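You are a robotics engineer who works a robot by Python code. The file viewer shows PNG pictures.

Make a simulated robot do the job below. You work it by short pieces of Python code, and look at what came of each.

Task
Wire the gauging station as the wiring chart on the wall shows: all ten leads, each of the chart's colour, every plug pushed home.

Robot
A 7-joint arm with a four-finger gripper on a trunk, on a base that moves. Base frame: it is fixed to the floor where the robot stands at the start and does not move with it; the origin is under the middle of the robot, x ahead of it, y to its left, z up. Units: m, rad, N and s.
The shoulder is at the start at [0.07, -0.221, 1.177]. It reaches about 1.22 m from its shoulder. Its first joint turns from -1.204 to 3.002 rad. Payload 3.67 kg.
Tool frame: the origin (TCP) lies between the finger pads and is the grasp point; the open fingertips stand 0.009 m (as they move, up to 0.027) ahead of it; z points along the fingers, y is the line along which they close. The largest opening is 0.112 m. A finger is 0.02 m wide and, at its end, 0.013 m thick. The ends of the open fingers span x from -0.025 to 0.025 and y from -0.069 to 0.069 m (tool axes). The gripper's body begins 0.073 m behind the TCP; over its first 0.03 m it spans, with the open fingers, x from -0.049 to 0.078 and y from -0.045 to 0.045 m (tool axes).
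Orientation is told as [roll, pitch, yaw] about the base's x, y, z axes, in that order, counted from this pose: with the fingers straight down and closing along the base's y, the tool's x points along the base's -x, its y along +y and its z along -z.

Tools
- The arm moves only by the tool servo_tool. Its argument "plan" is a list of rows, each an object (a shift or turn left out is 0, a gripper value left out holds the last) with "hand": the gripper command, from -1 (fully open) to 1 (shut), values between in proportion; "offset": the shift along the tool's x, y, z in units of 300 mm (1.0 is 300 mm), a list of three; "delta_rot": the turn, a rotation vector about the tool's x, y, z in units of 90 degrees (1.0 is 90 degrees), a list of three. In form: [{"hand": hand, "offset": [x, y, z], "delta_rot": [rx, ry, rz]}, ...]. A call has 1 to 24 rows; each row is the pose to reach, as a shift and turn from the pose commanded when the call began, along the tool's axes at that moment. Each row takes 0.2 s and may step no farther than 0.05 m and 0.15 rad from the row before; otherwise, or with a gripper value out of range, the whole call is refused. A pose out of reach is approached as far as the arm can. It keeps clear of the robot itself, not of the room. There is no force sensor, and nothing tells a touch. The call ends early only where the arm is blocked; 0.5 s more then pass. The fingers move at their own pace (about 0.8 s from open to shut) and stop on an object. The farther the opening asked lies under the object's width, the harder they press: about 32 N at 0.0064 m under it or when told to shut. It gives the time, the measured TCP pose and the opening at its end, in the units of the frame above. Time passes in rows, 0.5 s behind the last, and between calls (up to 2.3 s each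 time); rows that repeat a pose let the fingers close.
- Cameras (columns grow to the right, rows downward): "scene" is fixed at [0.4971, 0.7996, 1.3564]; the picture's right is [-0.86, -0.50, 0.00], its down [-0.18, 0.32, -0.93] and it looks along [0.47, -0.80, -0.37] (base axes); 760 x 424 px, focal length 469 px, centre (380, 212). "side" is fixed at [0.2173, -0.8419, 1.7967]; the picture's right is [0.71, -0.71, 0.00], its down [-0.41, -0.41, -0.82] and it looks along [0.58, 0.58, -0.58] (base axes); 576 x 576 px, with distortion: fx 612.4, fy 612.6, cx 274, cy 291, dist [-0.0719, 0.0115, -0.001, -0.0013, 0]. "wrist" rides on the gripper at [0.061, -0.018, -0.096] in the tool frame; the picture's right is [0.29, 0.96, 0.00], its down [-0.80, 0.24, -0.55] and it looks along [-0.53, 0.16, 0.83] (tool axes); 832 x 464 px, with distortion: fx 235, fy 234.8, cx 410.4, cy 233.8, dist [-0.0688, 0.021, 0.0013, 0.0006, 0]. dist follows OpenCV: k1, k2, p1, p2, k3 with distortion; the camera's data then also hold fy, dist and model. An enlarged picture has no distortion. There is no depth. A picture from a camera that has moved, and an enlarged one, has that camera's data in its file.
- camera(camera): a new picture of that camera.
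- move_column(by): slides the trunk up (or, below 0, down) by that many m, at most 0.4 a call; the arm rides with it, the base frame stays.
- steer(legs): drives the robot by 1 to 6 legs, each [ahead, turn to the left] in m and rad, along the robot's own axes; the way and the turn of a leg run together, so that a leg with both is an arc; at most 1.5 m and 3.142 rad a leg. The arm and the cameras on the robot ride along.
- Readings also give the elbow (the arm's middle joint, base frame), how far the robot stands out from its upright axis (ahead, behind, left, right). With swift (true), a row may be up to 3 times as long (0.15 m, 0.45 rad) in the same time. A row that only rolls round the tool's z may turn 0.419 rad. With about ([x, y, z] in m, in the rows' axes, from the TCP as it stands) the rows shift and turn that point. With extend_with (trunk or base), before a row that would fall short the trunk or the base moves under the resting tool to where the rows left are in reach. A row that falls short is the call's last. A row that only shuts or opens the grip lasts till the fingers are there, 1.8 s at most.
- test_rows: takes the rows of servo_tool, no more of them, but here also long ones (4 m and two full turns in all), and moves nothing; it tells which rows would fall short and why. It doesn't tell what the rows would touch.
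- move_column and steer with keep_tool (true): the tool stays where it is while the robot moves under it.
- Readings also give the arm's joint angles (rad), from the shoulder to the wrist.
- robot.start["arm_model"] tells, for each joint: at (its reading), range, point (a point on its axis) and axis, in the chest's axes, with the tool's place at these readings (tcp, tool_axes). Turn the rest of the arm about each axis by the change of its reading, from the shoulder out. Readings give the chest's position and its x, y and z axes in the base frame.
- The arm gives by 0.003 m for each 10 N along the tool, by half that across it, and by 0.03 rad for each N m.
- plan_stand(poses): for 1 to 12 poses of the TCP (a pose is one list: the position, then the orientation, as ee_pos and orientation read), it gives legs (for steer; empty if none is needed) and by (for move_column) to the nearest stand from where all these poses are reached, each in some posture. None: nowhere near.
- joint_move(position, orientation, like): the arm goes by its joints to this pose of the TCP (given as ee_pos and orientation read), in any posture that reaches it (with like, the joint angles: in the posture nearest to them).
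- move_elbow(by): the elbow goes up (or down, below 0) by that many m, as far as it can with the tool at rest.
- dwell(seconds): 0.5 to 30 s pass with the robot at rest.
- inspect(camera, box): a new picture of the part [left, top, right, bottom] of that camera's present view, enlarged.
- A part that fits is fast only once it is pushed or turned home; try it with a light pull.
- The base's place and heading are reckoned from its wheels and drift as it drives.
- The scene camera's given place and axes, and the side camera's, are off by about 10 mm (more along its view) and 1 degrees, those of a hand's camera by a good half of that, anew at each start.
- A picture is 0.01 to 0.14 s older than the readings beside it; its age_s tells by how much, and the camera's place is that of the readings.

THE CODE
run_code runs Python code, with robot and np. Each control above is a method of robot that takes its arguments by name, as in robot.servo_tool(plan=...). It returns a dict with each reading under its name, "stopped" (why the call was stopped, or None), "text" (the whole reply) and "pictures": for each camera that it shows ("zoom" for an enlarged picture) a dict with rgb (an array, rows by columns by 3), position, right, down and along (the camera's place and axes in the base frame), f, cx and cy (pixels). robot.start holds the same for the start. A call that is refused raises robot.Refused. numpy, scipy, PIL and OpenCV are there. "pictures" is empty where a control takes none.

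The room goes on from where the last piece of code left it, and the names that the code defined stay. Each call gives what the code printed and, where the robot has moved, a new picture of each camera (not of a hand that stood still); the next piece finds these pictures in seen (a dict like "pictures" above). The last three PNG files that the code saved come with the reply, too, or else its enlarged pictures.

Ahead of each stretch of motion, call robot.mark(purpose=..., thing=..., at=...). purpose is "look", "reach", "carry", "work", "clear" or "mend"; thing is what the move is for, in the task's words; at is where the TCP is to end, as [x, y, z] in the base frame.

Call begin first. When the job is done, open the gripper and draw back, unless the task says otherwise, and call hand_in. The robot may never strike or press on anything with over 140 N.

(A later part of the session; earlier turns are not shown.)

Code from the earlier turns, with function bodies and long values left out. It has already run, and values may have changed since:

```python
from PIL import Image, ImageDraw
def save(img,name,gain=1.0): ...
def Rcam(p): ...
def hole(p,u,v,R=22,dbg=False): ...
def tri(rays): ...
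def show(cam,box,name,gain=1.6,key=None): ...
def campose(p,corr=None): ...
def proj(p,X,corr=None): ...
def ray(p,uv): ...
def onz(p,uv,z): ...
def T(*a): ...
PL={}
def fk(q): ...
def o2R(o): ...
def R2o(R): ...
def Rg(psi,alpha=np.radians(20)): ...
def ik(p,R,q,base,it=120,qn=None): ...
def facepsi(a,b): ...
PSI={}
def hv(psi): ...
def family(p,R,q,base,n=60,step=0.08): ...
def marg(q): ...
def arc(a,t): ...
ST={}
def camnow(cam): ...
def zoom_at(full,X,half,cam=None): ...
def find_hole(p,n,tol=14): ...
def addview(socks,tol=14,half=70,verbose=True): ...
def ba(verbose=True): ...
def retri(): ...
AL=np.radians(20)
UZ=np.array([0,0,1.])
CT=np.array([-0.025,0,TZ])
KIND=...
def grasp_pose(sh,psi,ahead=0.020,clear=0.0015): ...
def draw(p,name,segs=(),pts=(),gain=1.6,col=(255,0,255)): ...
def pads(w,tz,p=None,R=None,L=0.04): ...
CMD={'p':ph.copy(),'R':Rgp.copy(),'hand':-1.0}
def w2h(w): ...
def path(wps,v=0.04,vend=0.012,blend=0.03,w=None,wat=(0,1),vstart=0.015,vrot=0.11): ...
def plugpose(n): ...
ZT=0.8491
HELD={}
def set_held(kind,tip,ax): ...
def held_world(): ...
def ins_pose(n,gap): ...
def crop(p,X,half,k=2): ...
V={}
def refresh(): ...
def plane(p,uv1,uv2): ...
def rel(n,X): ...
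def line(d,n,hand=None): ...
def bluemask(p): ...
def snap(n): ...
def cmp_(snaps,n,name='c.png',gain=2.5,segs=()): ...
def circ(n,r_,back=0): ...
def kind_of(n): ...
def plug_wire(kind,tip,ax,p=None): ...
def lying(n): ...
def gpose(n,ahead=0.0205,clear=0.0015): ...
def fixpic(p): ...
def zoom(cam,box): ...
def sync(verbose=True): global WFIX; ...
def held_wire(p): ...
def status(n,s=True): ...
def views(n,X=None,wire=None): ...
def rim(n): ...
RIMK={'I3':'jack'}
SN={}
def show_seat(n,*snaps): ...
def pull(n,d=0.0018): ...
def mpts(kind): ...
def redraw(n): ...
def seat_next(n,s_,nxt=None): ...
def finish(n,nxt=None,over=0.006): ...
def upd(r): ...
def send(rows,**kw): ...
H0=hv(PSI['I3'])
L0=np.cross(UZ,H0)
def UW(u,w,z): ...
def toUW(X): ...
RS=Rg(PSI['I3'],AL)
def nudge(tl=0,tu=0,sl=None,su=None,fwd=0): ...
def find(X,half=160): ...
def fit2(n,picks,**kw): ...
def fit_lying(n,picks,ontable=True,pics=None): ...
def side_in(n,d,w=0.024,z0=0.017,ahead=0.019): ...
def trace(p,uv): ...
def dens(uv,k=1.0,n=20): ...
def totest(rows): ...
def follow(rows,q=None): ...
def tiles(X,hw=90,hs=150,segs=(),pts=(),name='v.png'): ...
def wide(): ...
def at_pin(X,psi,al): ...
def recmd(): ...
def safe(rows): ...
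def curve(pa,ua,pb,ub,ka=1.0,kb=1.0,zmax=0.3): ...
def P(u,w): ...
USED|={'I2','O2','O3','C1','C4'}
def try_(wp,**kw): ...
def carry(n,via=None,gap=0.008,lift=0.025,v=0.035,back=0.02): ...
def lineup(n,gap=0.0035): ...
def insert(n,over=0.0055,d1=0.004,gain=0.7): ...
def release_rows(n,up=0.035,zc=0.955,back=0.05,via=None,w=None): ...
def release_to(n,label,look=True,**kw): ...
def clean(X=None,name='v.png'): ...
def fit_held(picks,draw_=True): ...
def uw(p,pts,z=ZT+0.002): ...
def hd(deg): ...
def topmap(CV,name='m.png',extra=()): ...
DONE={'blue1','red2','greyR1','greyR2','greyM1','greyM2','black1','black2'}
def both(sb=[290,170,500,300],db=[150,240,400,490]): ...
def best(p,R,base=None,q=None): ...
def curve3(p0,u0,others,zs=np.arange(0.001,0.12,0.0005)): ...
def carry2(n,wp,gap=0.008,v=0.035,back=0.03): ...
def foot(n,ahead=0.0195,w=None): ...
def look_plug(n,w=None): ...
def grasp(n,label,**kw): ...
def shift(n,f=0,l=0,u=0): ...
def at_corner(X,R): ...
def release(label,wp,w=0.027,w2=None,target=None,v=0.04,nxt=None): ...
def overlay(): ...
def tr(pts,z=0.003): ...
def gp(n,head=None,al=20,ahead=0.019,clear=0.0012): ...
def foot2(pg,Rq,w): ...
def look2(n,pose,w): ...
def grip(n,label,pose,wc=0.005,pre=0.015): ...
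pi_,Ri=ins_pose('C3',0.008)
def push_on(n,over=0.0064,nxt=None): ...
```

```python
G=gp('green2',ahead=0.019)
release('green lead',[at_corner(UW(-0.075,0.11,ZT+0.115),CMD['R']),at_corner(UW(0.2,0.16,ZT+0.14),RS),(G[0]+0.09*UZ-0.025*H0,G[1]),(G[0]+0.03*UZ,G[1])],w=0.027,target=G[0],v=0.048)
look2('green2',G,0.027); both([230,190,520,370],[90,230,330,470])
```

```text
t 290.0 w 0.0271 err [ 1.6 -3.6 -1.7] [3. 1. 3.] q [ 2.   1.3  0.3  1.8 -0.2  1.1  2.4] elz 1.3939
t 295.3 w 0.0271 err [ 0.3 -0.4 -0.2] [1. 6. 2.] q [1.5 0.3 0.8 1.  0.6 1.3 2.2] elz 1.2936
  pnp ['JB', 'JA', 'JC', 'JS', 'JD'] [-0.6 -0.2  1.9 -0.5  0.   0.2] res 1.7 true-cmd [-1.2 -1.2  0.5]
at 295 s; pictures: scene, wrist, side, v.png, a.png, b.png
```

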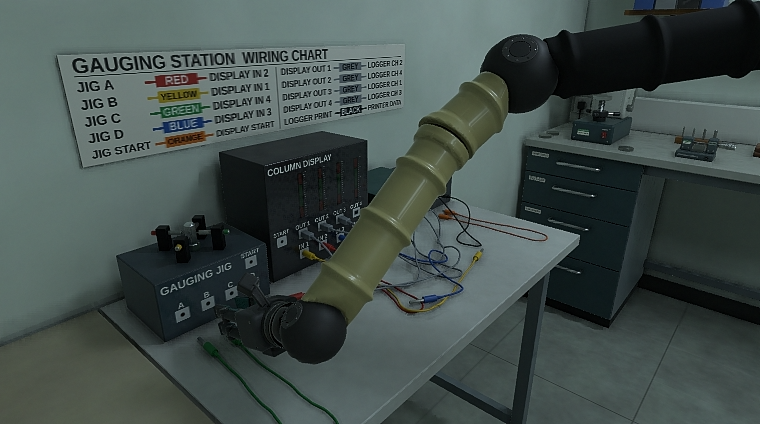

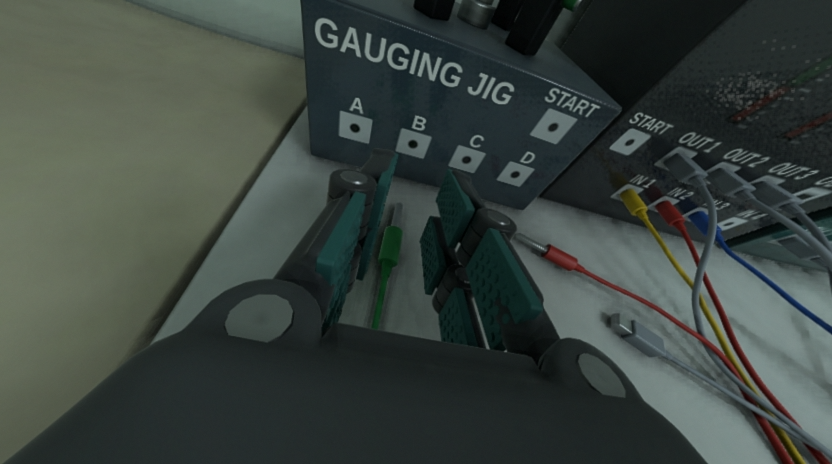

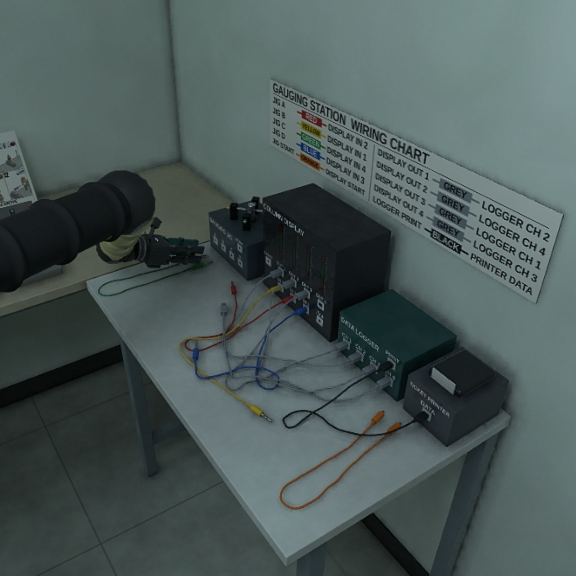

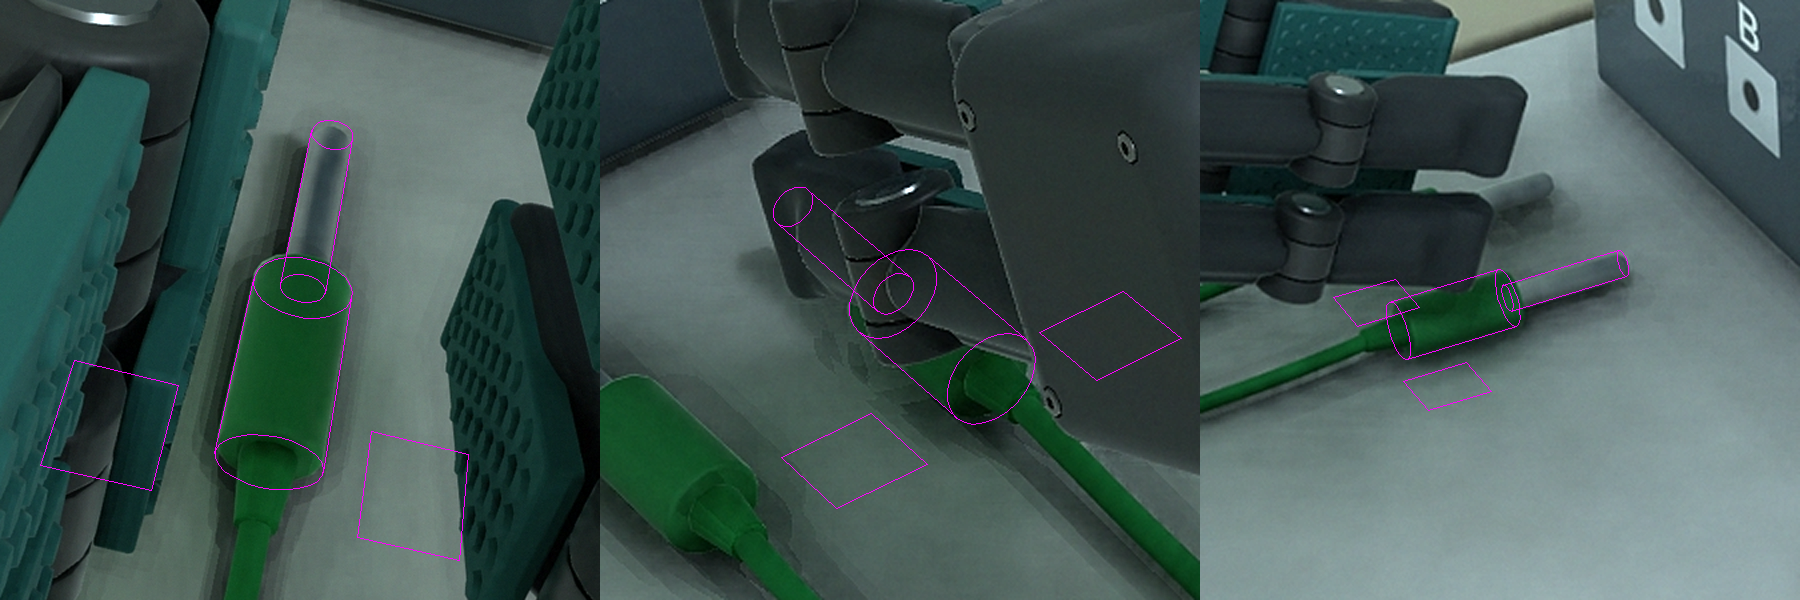

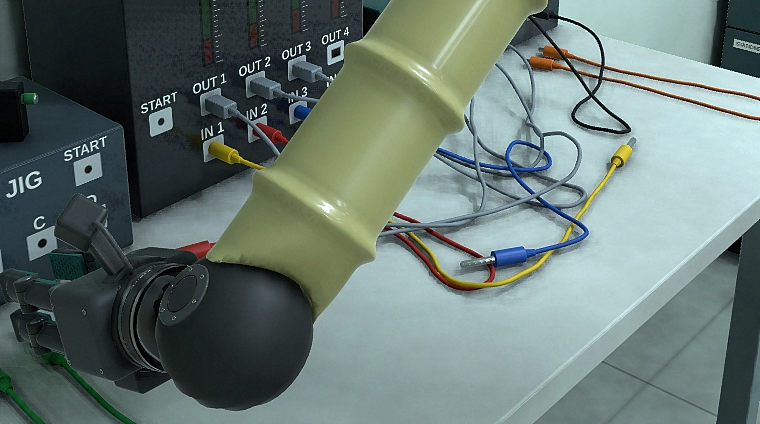

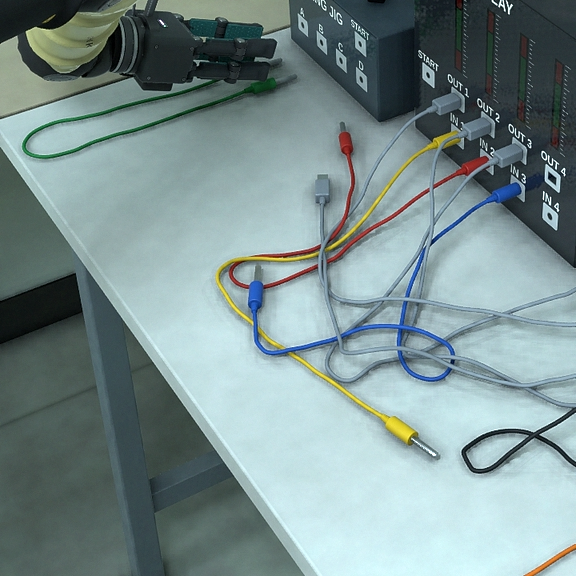

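```python
grip('green2','green lead',G)
p=CMD['p']; R=CMD['R']; pi_,Ri=ins_pose('I4',0.008)
wp=[(p+0.045*UZ,R),at_corner(UW(0.43,0.25,ZT+0.13),Rg(hd(5))),at_corner(UW(0.25,0.375,ZT+0.15),Rg(hd(12))),at_corner(UW(0.11,0.385,ZT+0.15),Rg(hd(12))),at_corner(UW(0.10,0.2,ZT+0.13),Ri)]
robot.mark(purpose='carry',thing='green lead',at=pi_.tolist())
rows=path(wp,v=0.04,vend=0.015,blend=0.04); print(follow(rows)); send(safe(rows)); DONE.add('green2')
both([190,190,520,400],[90,230,330,470])
```

```text
t 297.0 w 0.0141 err [ 1.1 -0.2 -0.3] [1. 1. 5.] q [1.4 0.2 0.8 1.  0.6 1.3 2.3] elz 1.2685
  pnp ['JB', 'JA', 'JC', 'JD', 'DS'] [-0.9 -0.8  1.1  0.5 -0.   0. ] res 1.7 true-cmd [-1.1 -1.4  0.5]
  held {'kind': 'jack', 'tip': array([-0.0018,  0.    ,  0.0703]), 'ax': array([0.3487, 0.    , 0.9372]), 'label': 'green lead'}
(array([1.96, 0.96, 0.34, 2.12, 0.16, 1.52, 2.5 ]), array([0.07, 0.  , 1.28]), np.float64(0.0001))
t 302.4 w 0.0141 err [ 1.8 -1.2  0.8] [-1. -6.  2.] q [2.  1.  0.3 2.1 0.2 1.5 2.5] elz 1.4647
at 302 s; pictures: scene, wrist, side, a.png, b.png
```

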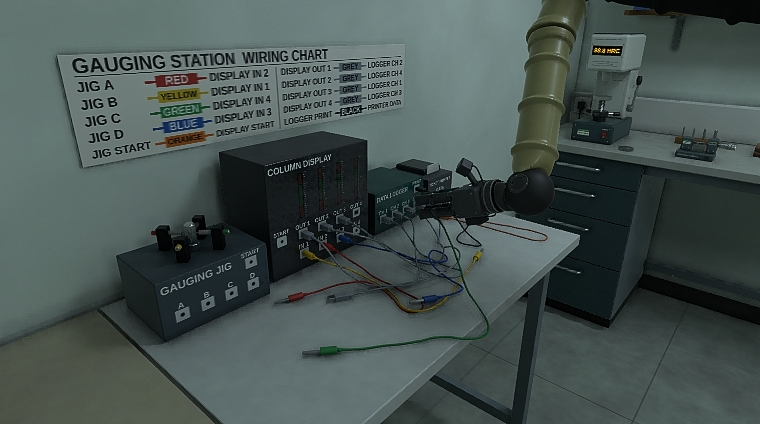

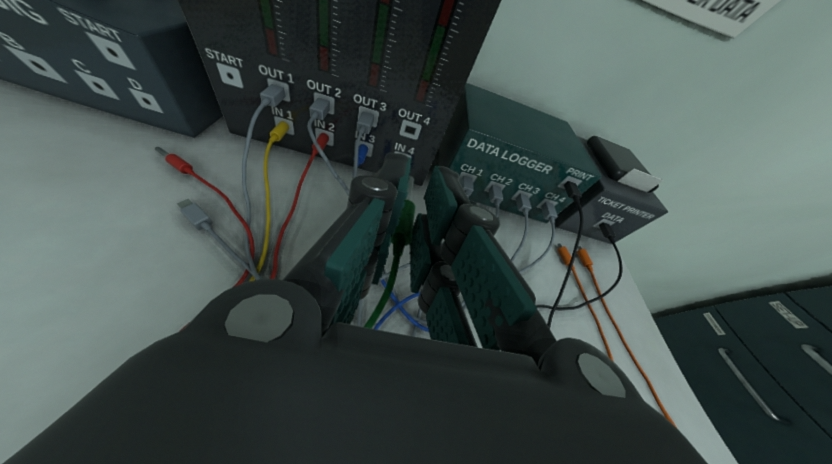

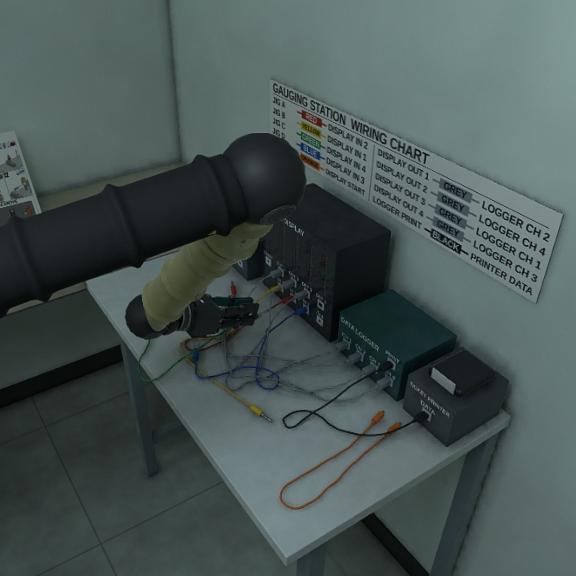

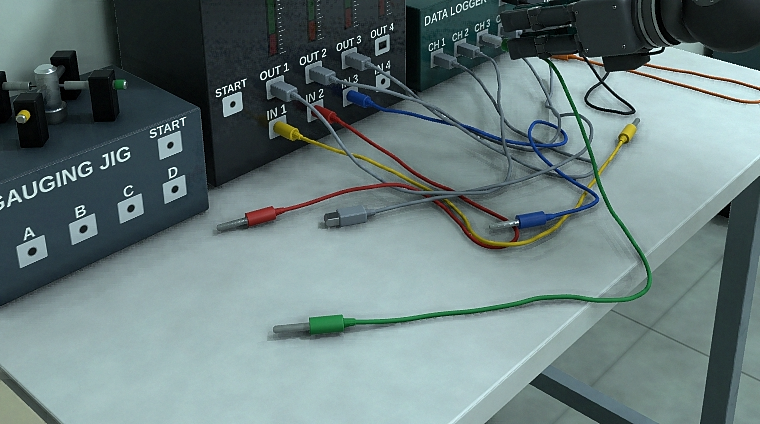

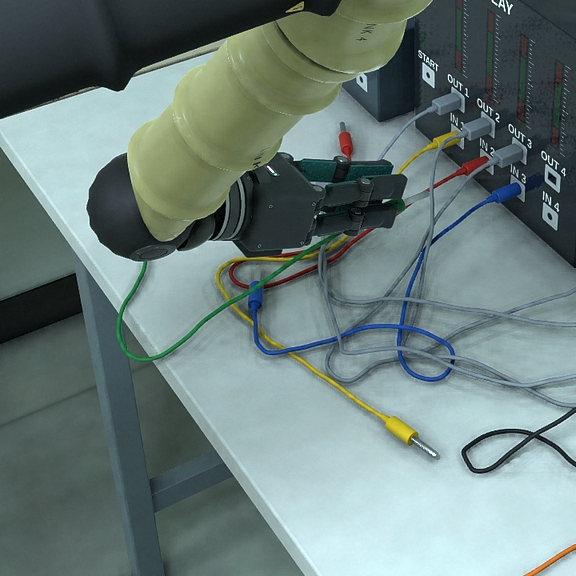

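```python
carry2('I4',[at_corner(UW(0.098,0.115,ZT+0.085),Ri)],v=0.03,back=0.018)
both([190,190,520,400],[90,230,330,470])
```

```text
t 304.7 w 0.0141 err [ 0.6 -1.5  0.2] [2. 5. 1.] q [1.8 0.9 0.4 1.7 0.2 1.2 2.6] elz 1.4086
  pnp ['O4'] [ 0.5  0.4  0.8 -0.  -0.1  0.1] res 0.1 true-cmd [0.2 0.  0.6]
  tip in,left,up mm [-7.9  0.1  0.2] axis left,up deg [ 0.  -0.3] lag [0.2 0.1 0.6]
at 305 s; pictures: scene, wrist, side, v.png, a.png, b.png
```

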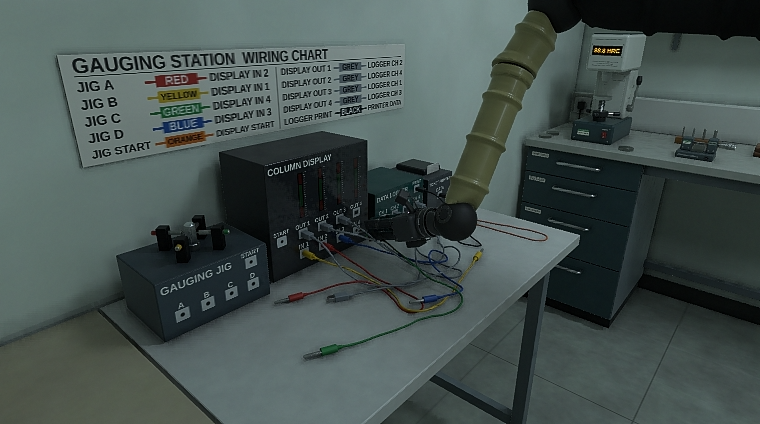

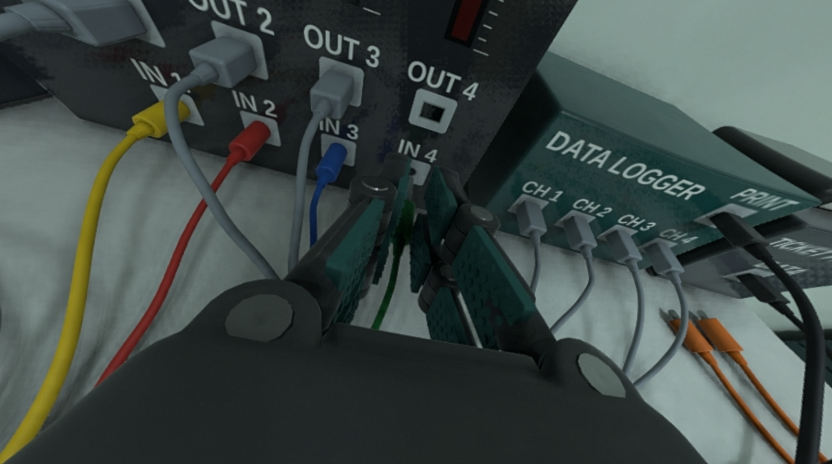

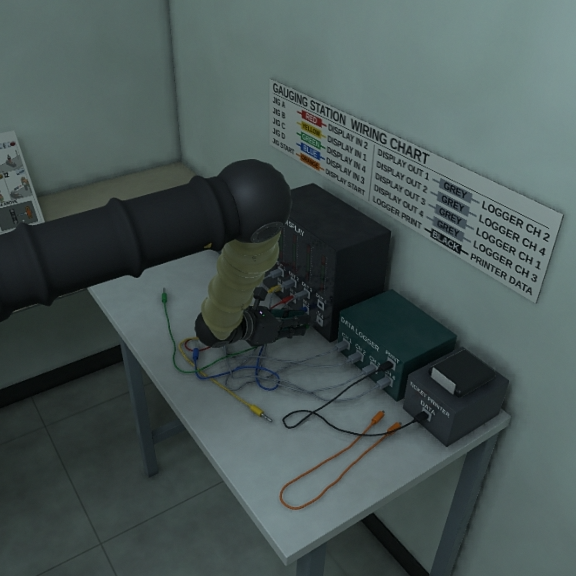

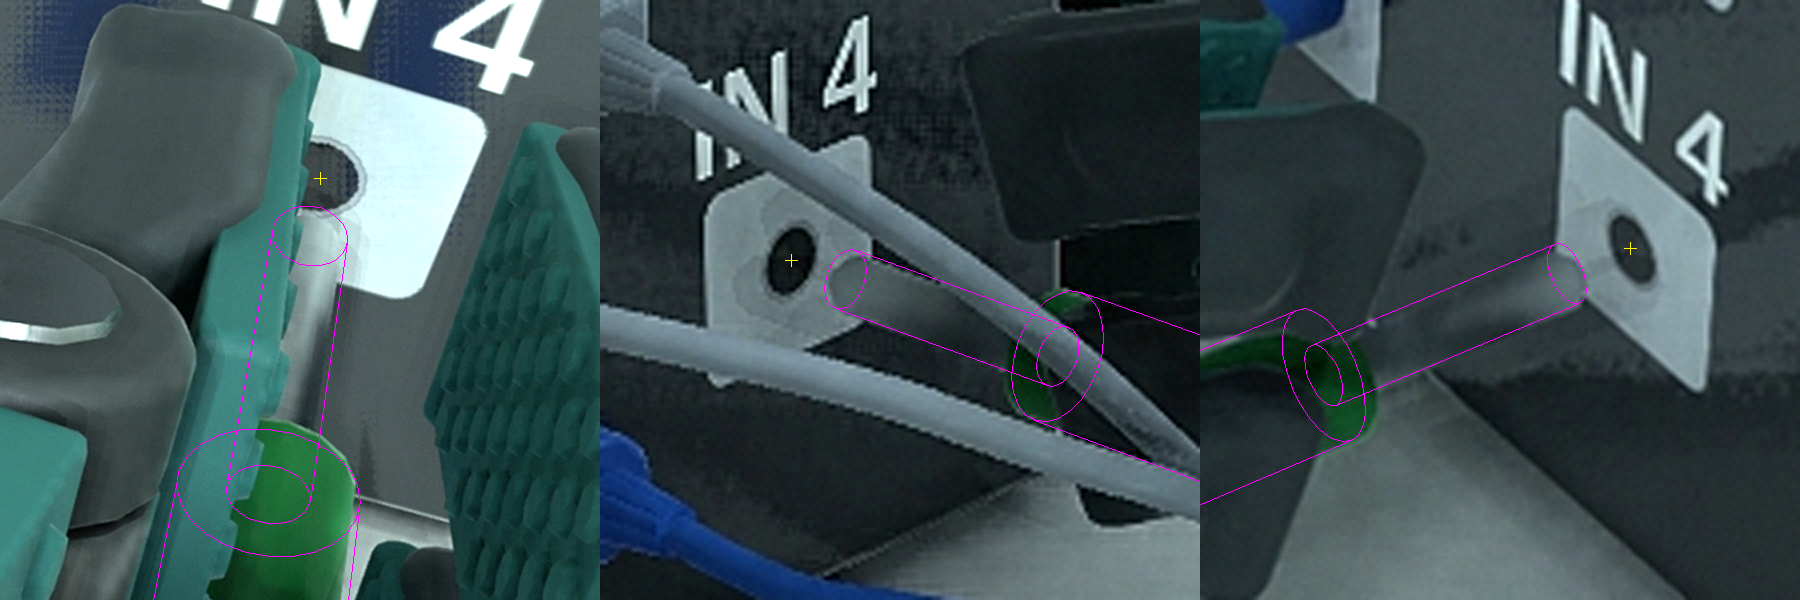

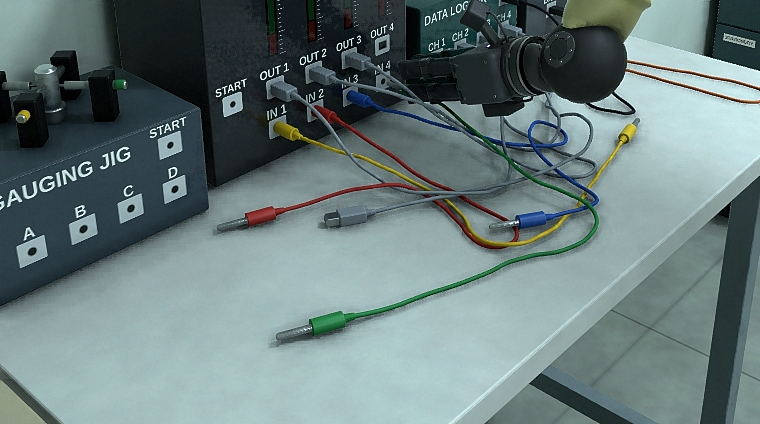

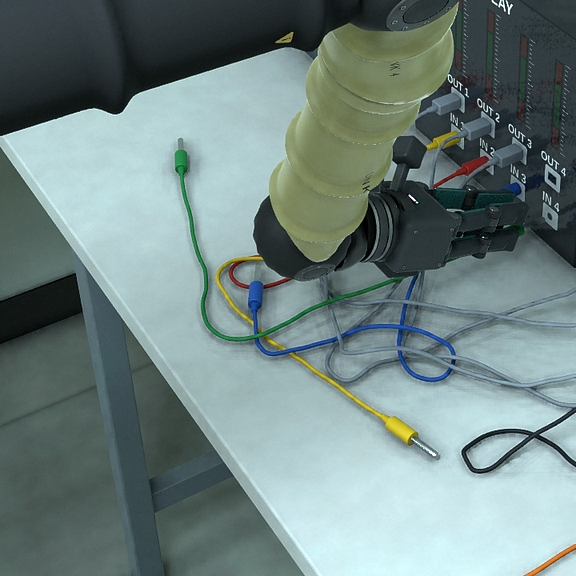

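```python
nudge(tl=0.3,fwd=0.5)
finish('I4',over=0.0064)
both([230,240,500,400],[90,230,330,470])
```

```text
t 305.6 w 0.0141 err [ 1.6 -0.1 -0.7] [2. 3. 1.] q [1.8 0.9 0.4 1.7 0.2 1.2 2.6] elz 1.4089
  pnp [] [0. 0. 0. 0. 0. 0.] res None true-cmd [-0.8  0.1 -1. ]
  tip in,left,up mm [ 3.   0.2 -1.2] axis left,up deg [ 0.1 -0.3] lag [-0.8 -0.1 -1. ]
t 306.9 w 0.0141 err [-5.7  1.7 -0.4] [ 1. 14. -2.] q [1.8 0.9 0.4 1.6 0.2 1.1 2.6] elz 1.4055
  pnp [] [0. 0. 0. 0. 0. 0.] res None true-cmd [-6.3 -0.9 -0.5]
  tip in,left,up mm [30.  -1.8 -1.3] axis left,up deg [ 0.2 -0.7] lag [-6.  -2.1 -0.5]
t 307.4 w 0.0141 err [ 2.5  0.2 -0.7] [1. 2. 1.] q [1.8 0.9 0.4 1.6 0.2 1.2 2.6] elz 1.4049
  pnp [] [0. 0. 0. 0. 0. 0.] res None true-cmd [ 1.6 -1.2 -0.7]
  tip in,left,up mm [29.5 -0.7 -0.8] axis left,up deg [ 0.1 -0.2] lag [ 1.8 -0.9 -0.7]
at 307 s; pictures: scene, wrist, side, c.png, a.png, b.png
```

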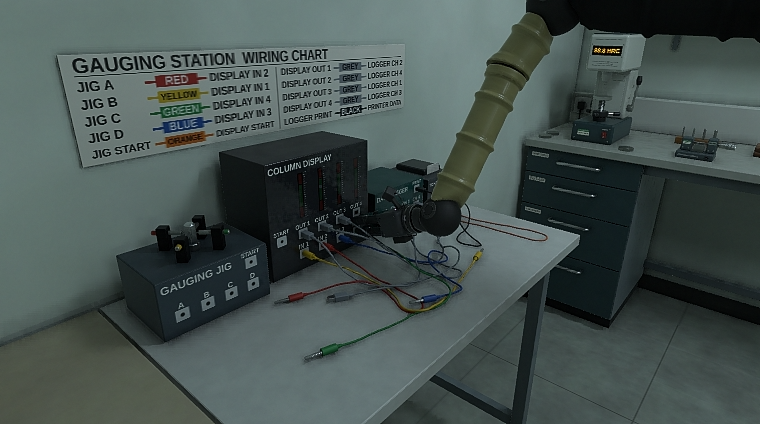

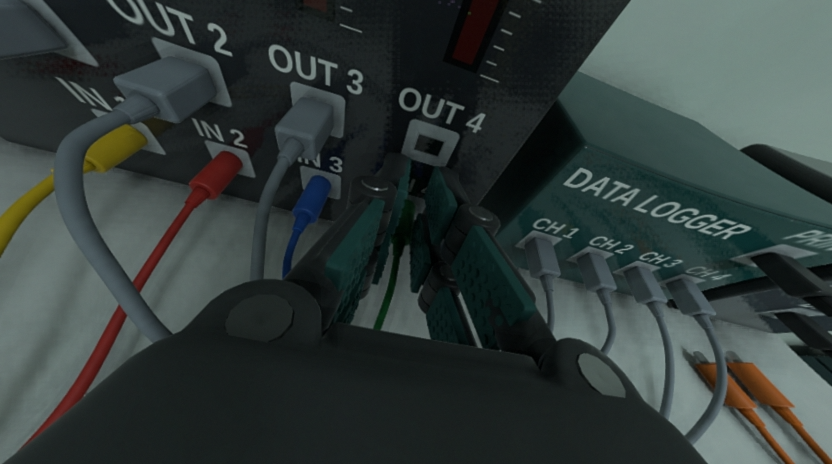

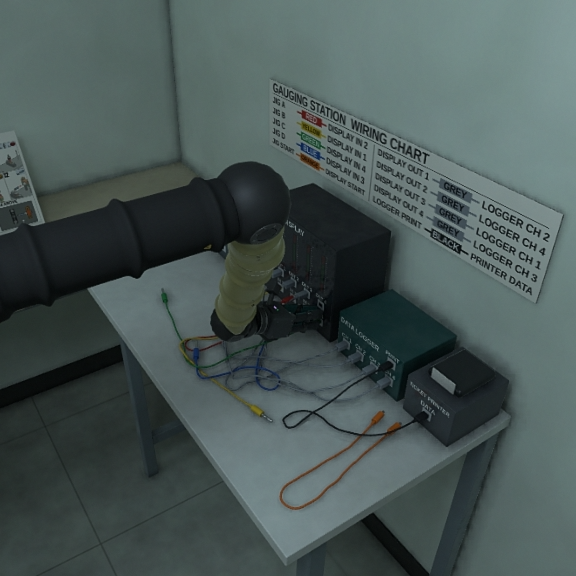

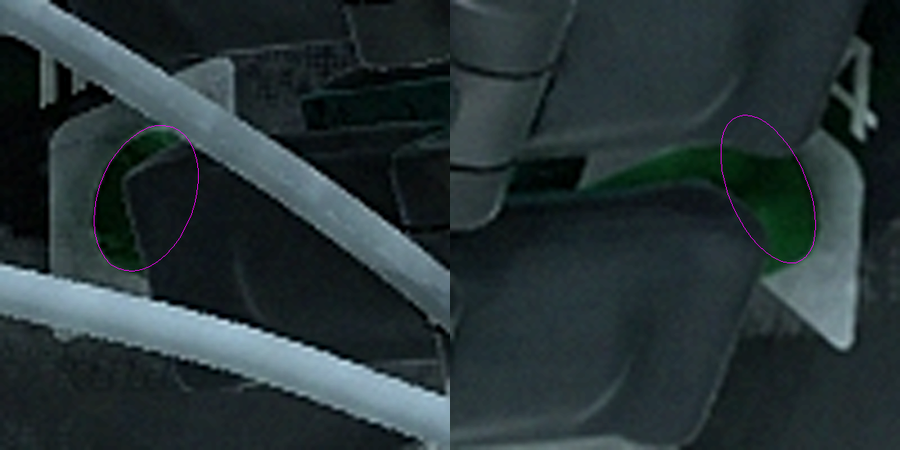

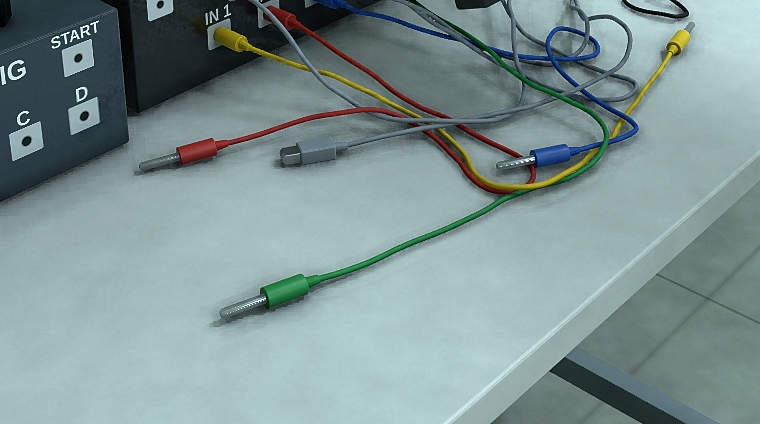

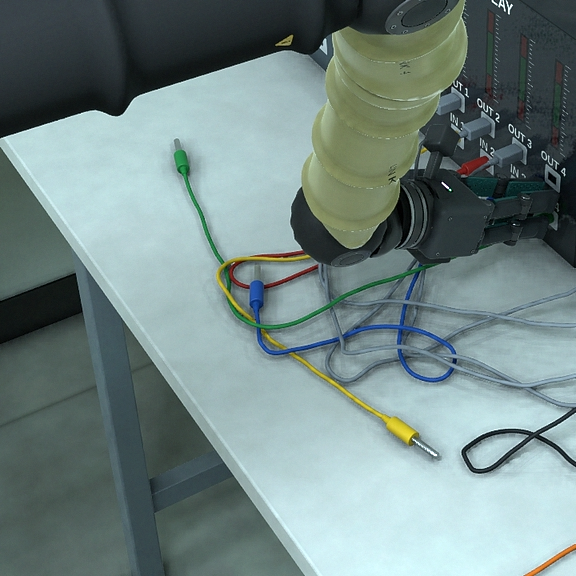

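```python
P_={'S':V['S'],'D':V['D']}
fit_lying('greyL2',[('S','t',283,157),('S','e',345,146),('S','r',332,149)],pics=P_)
fit_lying('red1',[('S','t',141,167),('S','e',229,143),('S','r',214,147)],pics=P_)
fit_lying('green1',[('S','t',222,315),('S','e',321,277),('S','r',305,283),('D','t',177,139),('D','e',187,178)],pics=P_)
def info(*ns):
    for n in ns:
        t,ax=lying(n); print(n,toUW(t)[:2],toUW(PL[n][1])[:2],np.degrees(np.arctan2(ax@L0,ax@H0)).round(0))
info('greyL2','red1','green1')
G=gp('greyL2',al=35,ahead=0.016); print(best(*G))
G=gp('greyL2',head=52,al=35,ahead=0.016)
release('grey lead',[at_corner(UW(0.11,0.11,ZT+0.125),CMD['R']),(G[0]+0.12*UZ-0.01*H0,G[1]),(G[0]+0.03*UZ,G[1])],w=0.028,target=G[0],v=0.045)
look2('greyL2',G,0.028)
```

```text
greyL2 tip [1.0014 0.1498 0.8561] uw [0.3297 0.1363] yaw,pitch [49.8  0. ] max res 1.3 zc 0.007
red1 tip [1.0845 0.2133 0.8549] uw [0.4073 0.0661] yaw,pitch [57.1 -1.9] max res 2.4 zc 0.0072
green1 tip [0.926  0.3138 0.8575] uw [0.4773 0.2402] yaw,pitch [63.6  1.9] max res 3.7 zc 0.0069
greyL2 [0.3297 0.1363] [0.2867 0.1608] 60.0
red1 [0.4073 0.0661] [0.3449 0.0919] 68.0
green1 [0.4773 0.2402] [0.4124 0.2587] 74.0
(np.float64(0.92), array([ 1.45,  1.04,  0.96,  1.6 , -0.36,  0.28,  2.03]))
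t 308.8 w 0.0275 err [ 1.3  0.1 -0.8] [2. 2. 1.] q [1.8 0.9 0.4 1.7 0.2 1.2 2.6] elz 1.4225
t 312.7 w 0.0275 err [ 0.9 -0.3  1.6] [ 1. -0. -2.] q [ 1.8  0.9  0.5  1.7 -0.4  0.5  2.4] elz 1.4226
  pnp ['DS', 'JD', 'JC'] [-1.  -1.   1.1  0.2 -0.1  0. ] res 0.6 true-cmd [-0.4 -1.8  1.6]
at 313 s; pictures: scene, wrist, side, v.png
```

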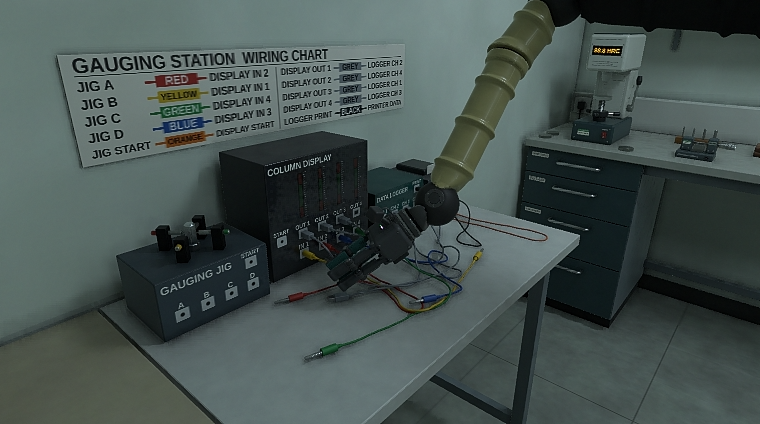

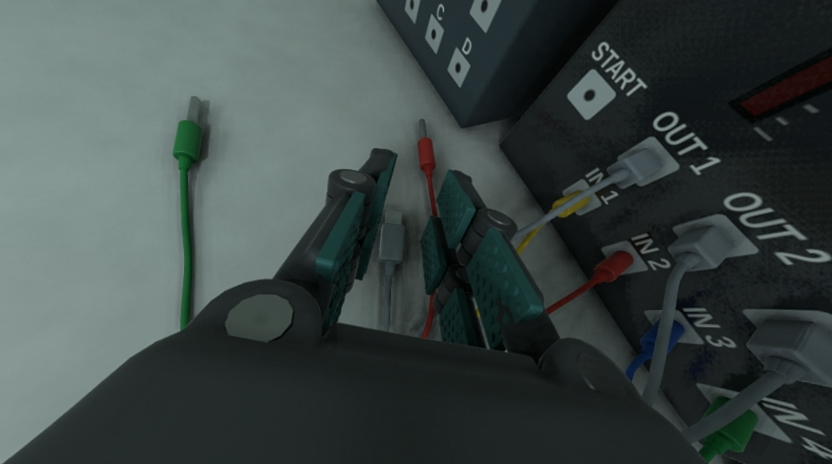

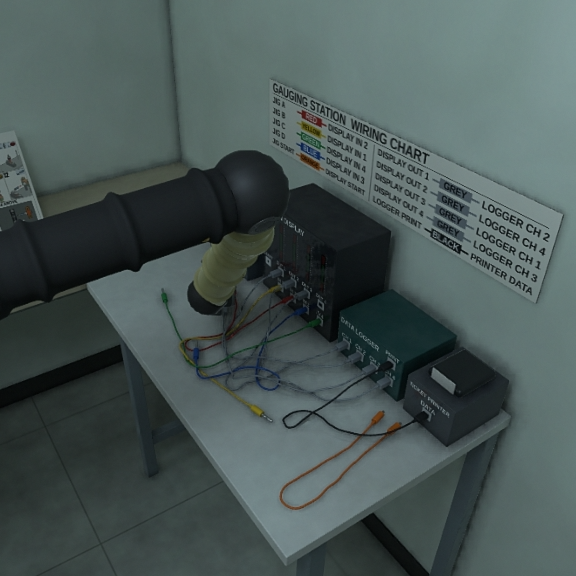

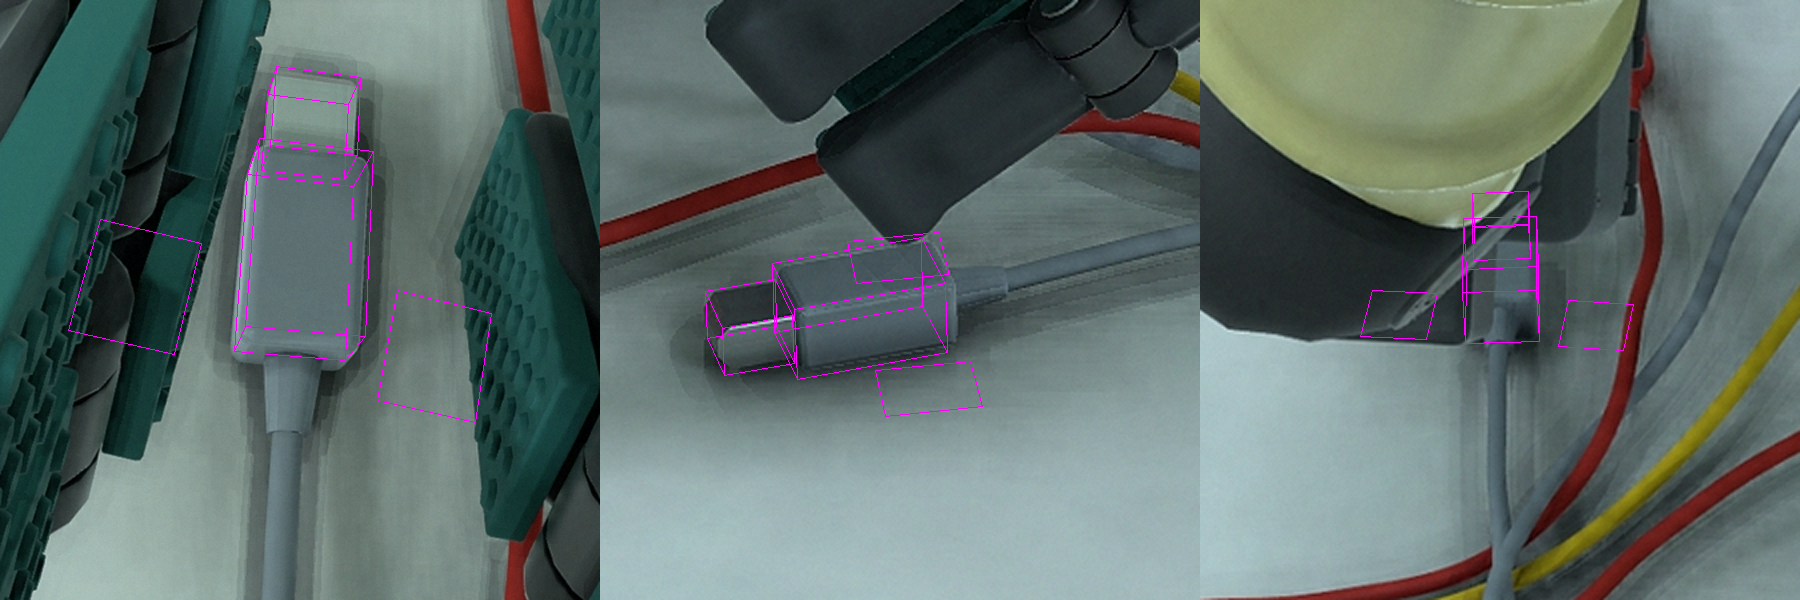

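```python
shift('greyL2',f=-0.9)
G=gp('greyL2',head=57,al=35,ahead=0.016,clear=0.0008)
send(path([(G[0]+0.016*UZ,G[1])],v=0.012,w=0.0235))
grip('greyL2','grey lead',G)
def set_down(n,u,w,head,via=(),al=35,lift=0.012,over=0.006):
    "put the steeply held plug on the table with the finger corner at (u,w)"
    R=Rg(hd(head),np.radians(al)); C=UW(u,w,ZT+0.0012); pe,_=at_corner(C,R)
    d=pe-CMD['p']; d[2]=0; d/=np.linalg.norm(d)
    robot.mark(purpose='carry',thing=HELD['label'],at=pe.tolist())
    send(safe(path([(CMD['p']+lift*UZ,CMD['R'])]+list(via)+[(pe+lift*UZ+over*d,R),(pe,R)],v=0.03,vend=0.005,blend=0.008)))
    sync(); tip,ax=held_world(); a=ax*[1,1,0]; a/=np.linalg.norm(a); k=KIND[HELD['kind']]; tip[2]=ZT+k['h']
    PL[n]=(tip,tip-mpts(HELD['kind'])['e'][0]*a)
set_down('greyL2',0.325,0.168,-3)
G=gp('greyL2',ahead=0.019); look2('greyL2',G,0.021)
```

```text
t 313.6 w 0.0232 err [ 1.3 -0.9  0.3] [ 1. -1. -3.] q [ 1.7  0.9  0.6  1.6 -0.5  0.4  2.4] elz 1.4053
t 315.2 w 0.0162 err [1.5 0.5 0.7] [ 2. -4. -4.] q [ 1.7  0.9  0.6  1.6 -0.5  0.4  2.5] elz 1.3886
  pnp ['DS', 'JD'] [-0.9 -0.3  0.3  0.7  0.  -0.1] res 0.7 true-cmd [ 0.3 -1.5  1.3]
  held {'kind': 'grey', 'tip': array([-0.0044,  0.    ,  0.0473]), 'ax': array([0.5702, 0.    , 0.8215]), 'label': 'grey lead'}
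t 318.4 w 0.0162 err [ 1.4 -0.3 -0.1] [1. 4. 5.] q [1.7 0.5 0.6 1.6 0.7 1.2 2.5] elz 1.399
  pnp [] [0. 0. 0. 0. 0. 0.] res None true-cmd [-0.6 -1.9 -0.6]
  pnp [] [0. 0. 0. 0. 0. 0.] res None true-cmd [-0.6 -1.9 -0.6]
at 319 s; pictures: scene, wrist, side, v.png
```

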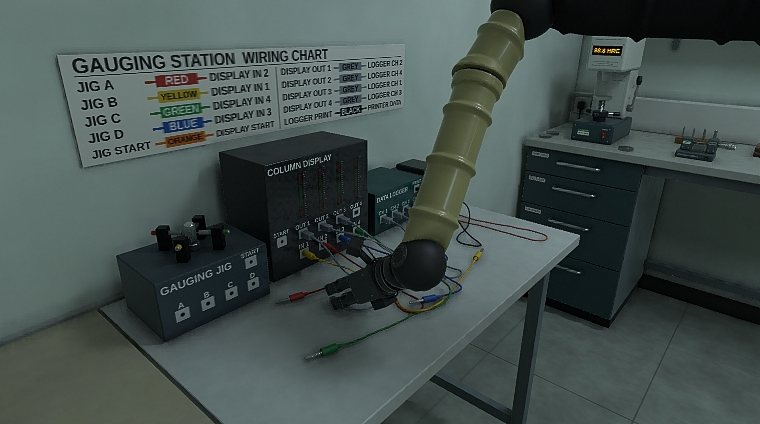

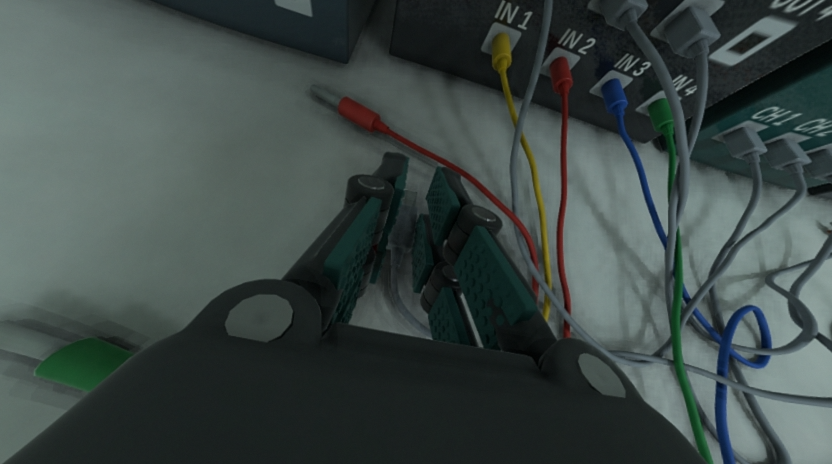

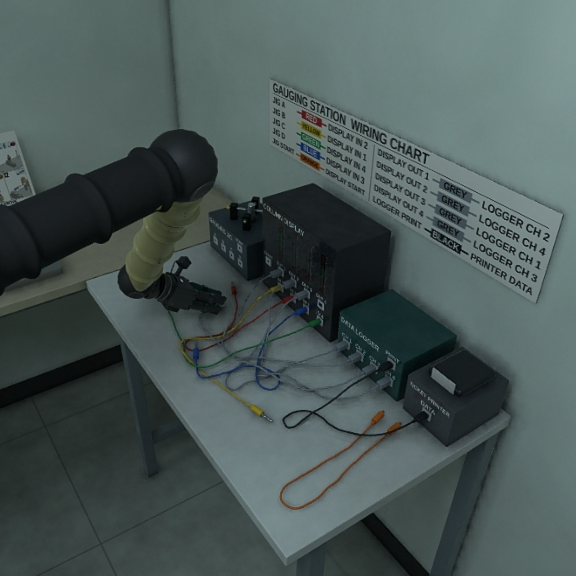

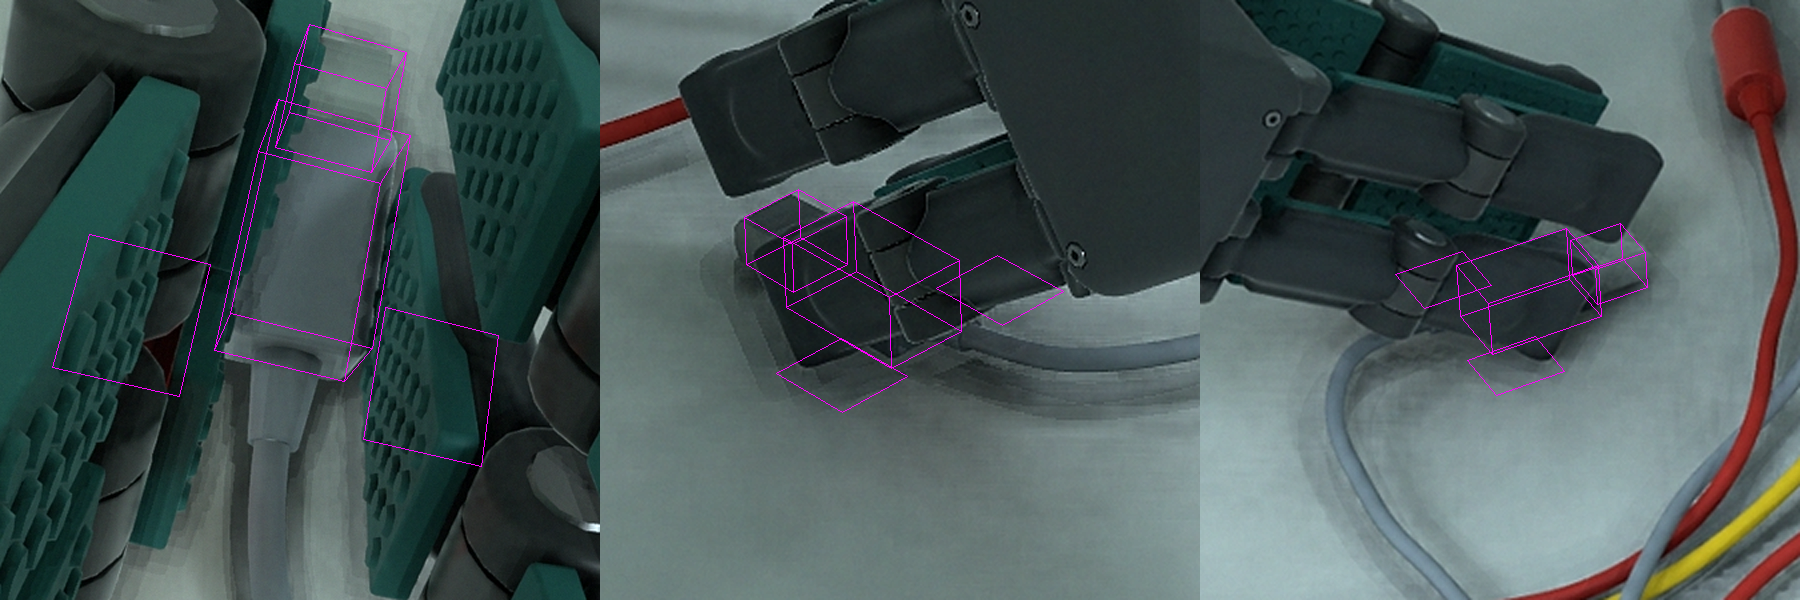

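```python
def reangle(n,w,ahead=0.019):
    R0=CMD['R']; C0=CMD['p']+R0@CT; psi=np.arctan2(R0[1,2],R0[0,2]); al0=np.arcsin(-R0[2,2])
    t,ax=lying(n); sh=t-KIND[kind_of(n)]['pin']*ax; Ct=ST['p']+ST['R']@CT; h=hv(psi)
    d=((sh-Ct)@h-ahead)*h
    robot.mark(purpose='reach',thing=HELD['label'],at=at_corner(C0+d,Rg(psi))[0].tolist())
    rows=[(CMD['p'],R0,w2h(w))]
    for f in(0.3,0.7,1): rows.append(at_corner(C0+d*f,Rg(psi,al0+(AL-al0)*f))+(w2h(w),))
    send(safe(rows)); look2(n,(CMD['p'],CMD['R']),w)
shift('greyL2',f=-0.3); reangle('greyL2',0.0205)
```

```text
t 320.2 w 0.0203 err [ 0.4  1.  -0.3] [ 2. -4.  7.] q [1.6 0.5 0.5 1.6 0.5 1.4 2.6] elz 1.368
  pnp ['JD', 'JC', 'O4'] [-0.3  0.4  1.4  0.4 -0.2  0.2] res 0.7 true-cmd [-0.7 -0.3  0.5]
at 320 s; pictures: scene, wrist, side, v.png
```

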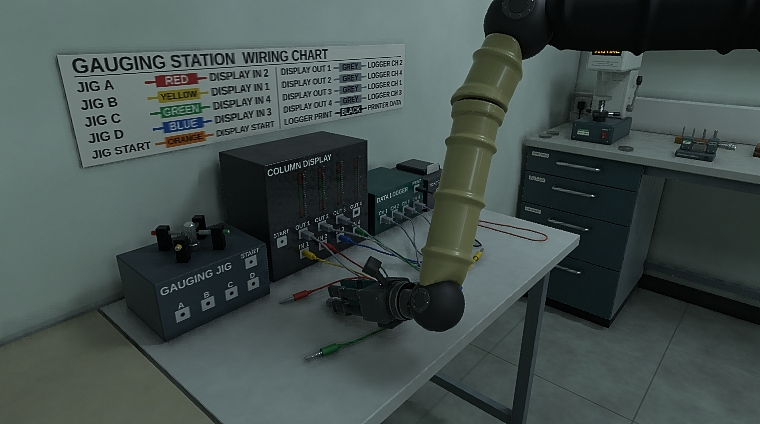

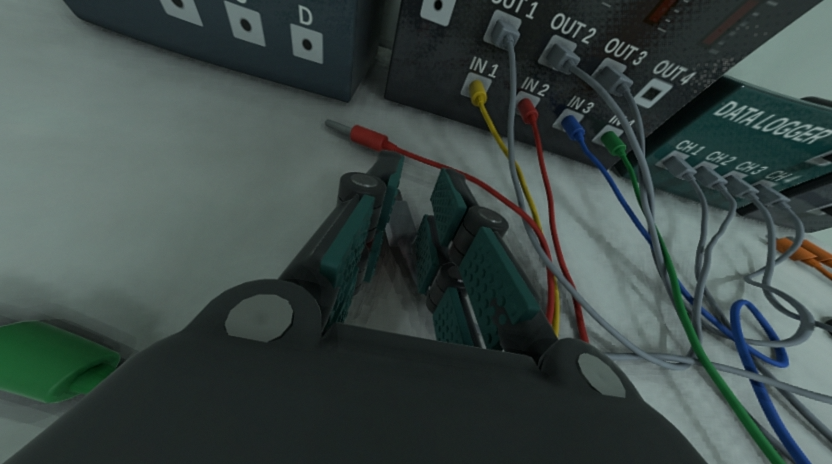

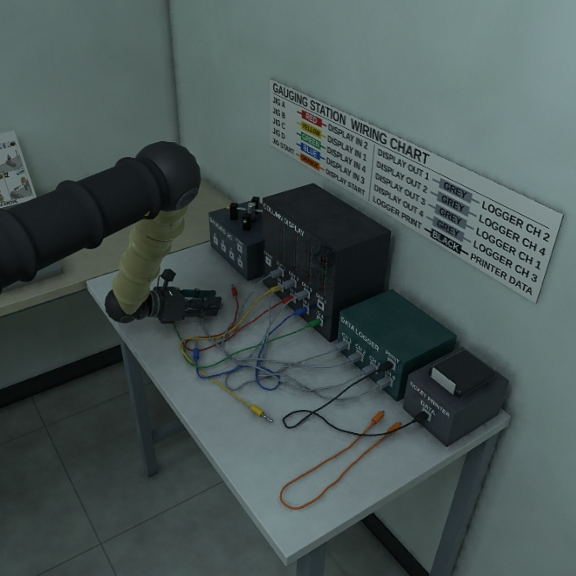

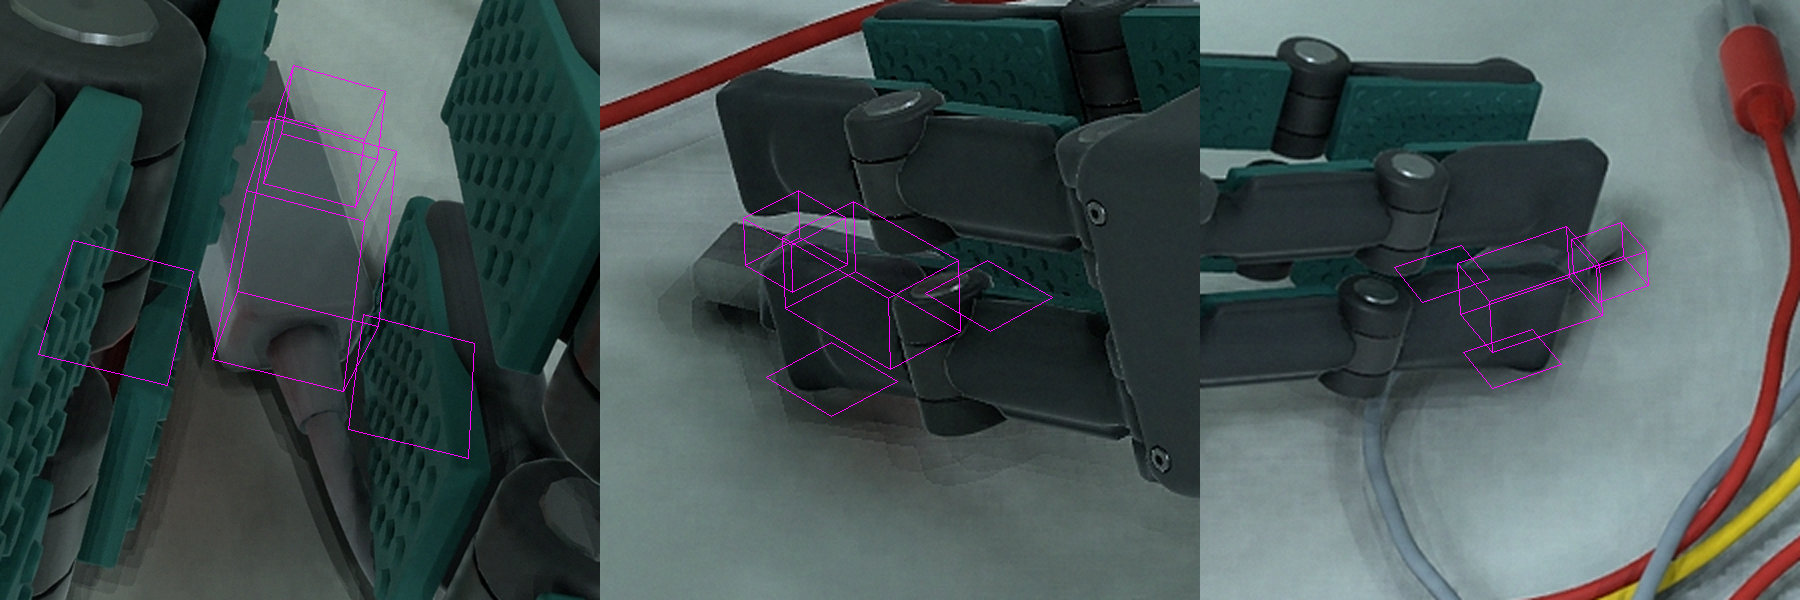

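```python
fit_lying('greyL2',[('w','e',322,422),('w','r',297,337),('s','tl',700,262),('s','tr',737,223),('w','tr',272,62)])
info('greyL2')
t,ax=lying('greyL2'); Ct=ST['p']+ST['R']@CT; h=ST['R'][:,2]*[1,1,0]; h/=np.linalg.norm(h); l=np.cross(UZ,h)
for nm,d in(('shoulder',0.012),('mid',0.028),('rear',0.038)): X=t-d*ax; print(nm,((X-Ct)@h*1000).round(1),((X-Ct)@l*1000).round(1))
out=Image.new('RGB',(1800,600))
for i,k in enumerate('wsd'): out.paste(draw(V[k],None,segs=plug_wire('grey',t,ax,V[k]),gain=2.4),(600*i,0))
out.save('v.png')
```

```text
greyL2 tip [0.9975 0.1568 0.8558] uw [0.3359 0.1414] yaw,pitch [ 8.6 -1.4] max res 1.0 zc 0.0073
greyL2 [0.3359 0.1414] [0.3197 0.1881] 19.0
shoulder 18.0 7.9
mid 3.1 2.0
rear -6.2 -1.7
at 320 s; pictures: v.png
```

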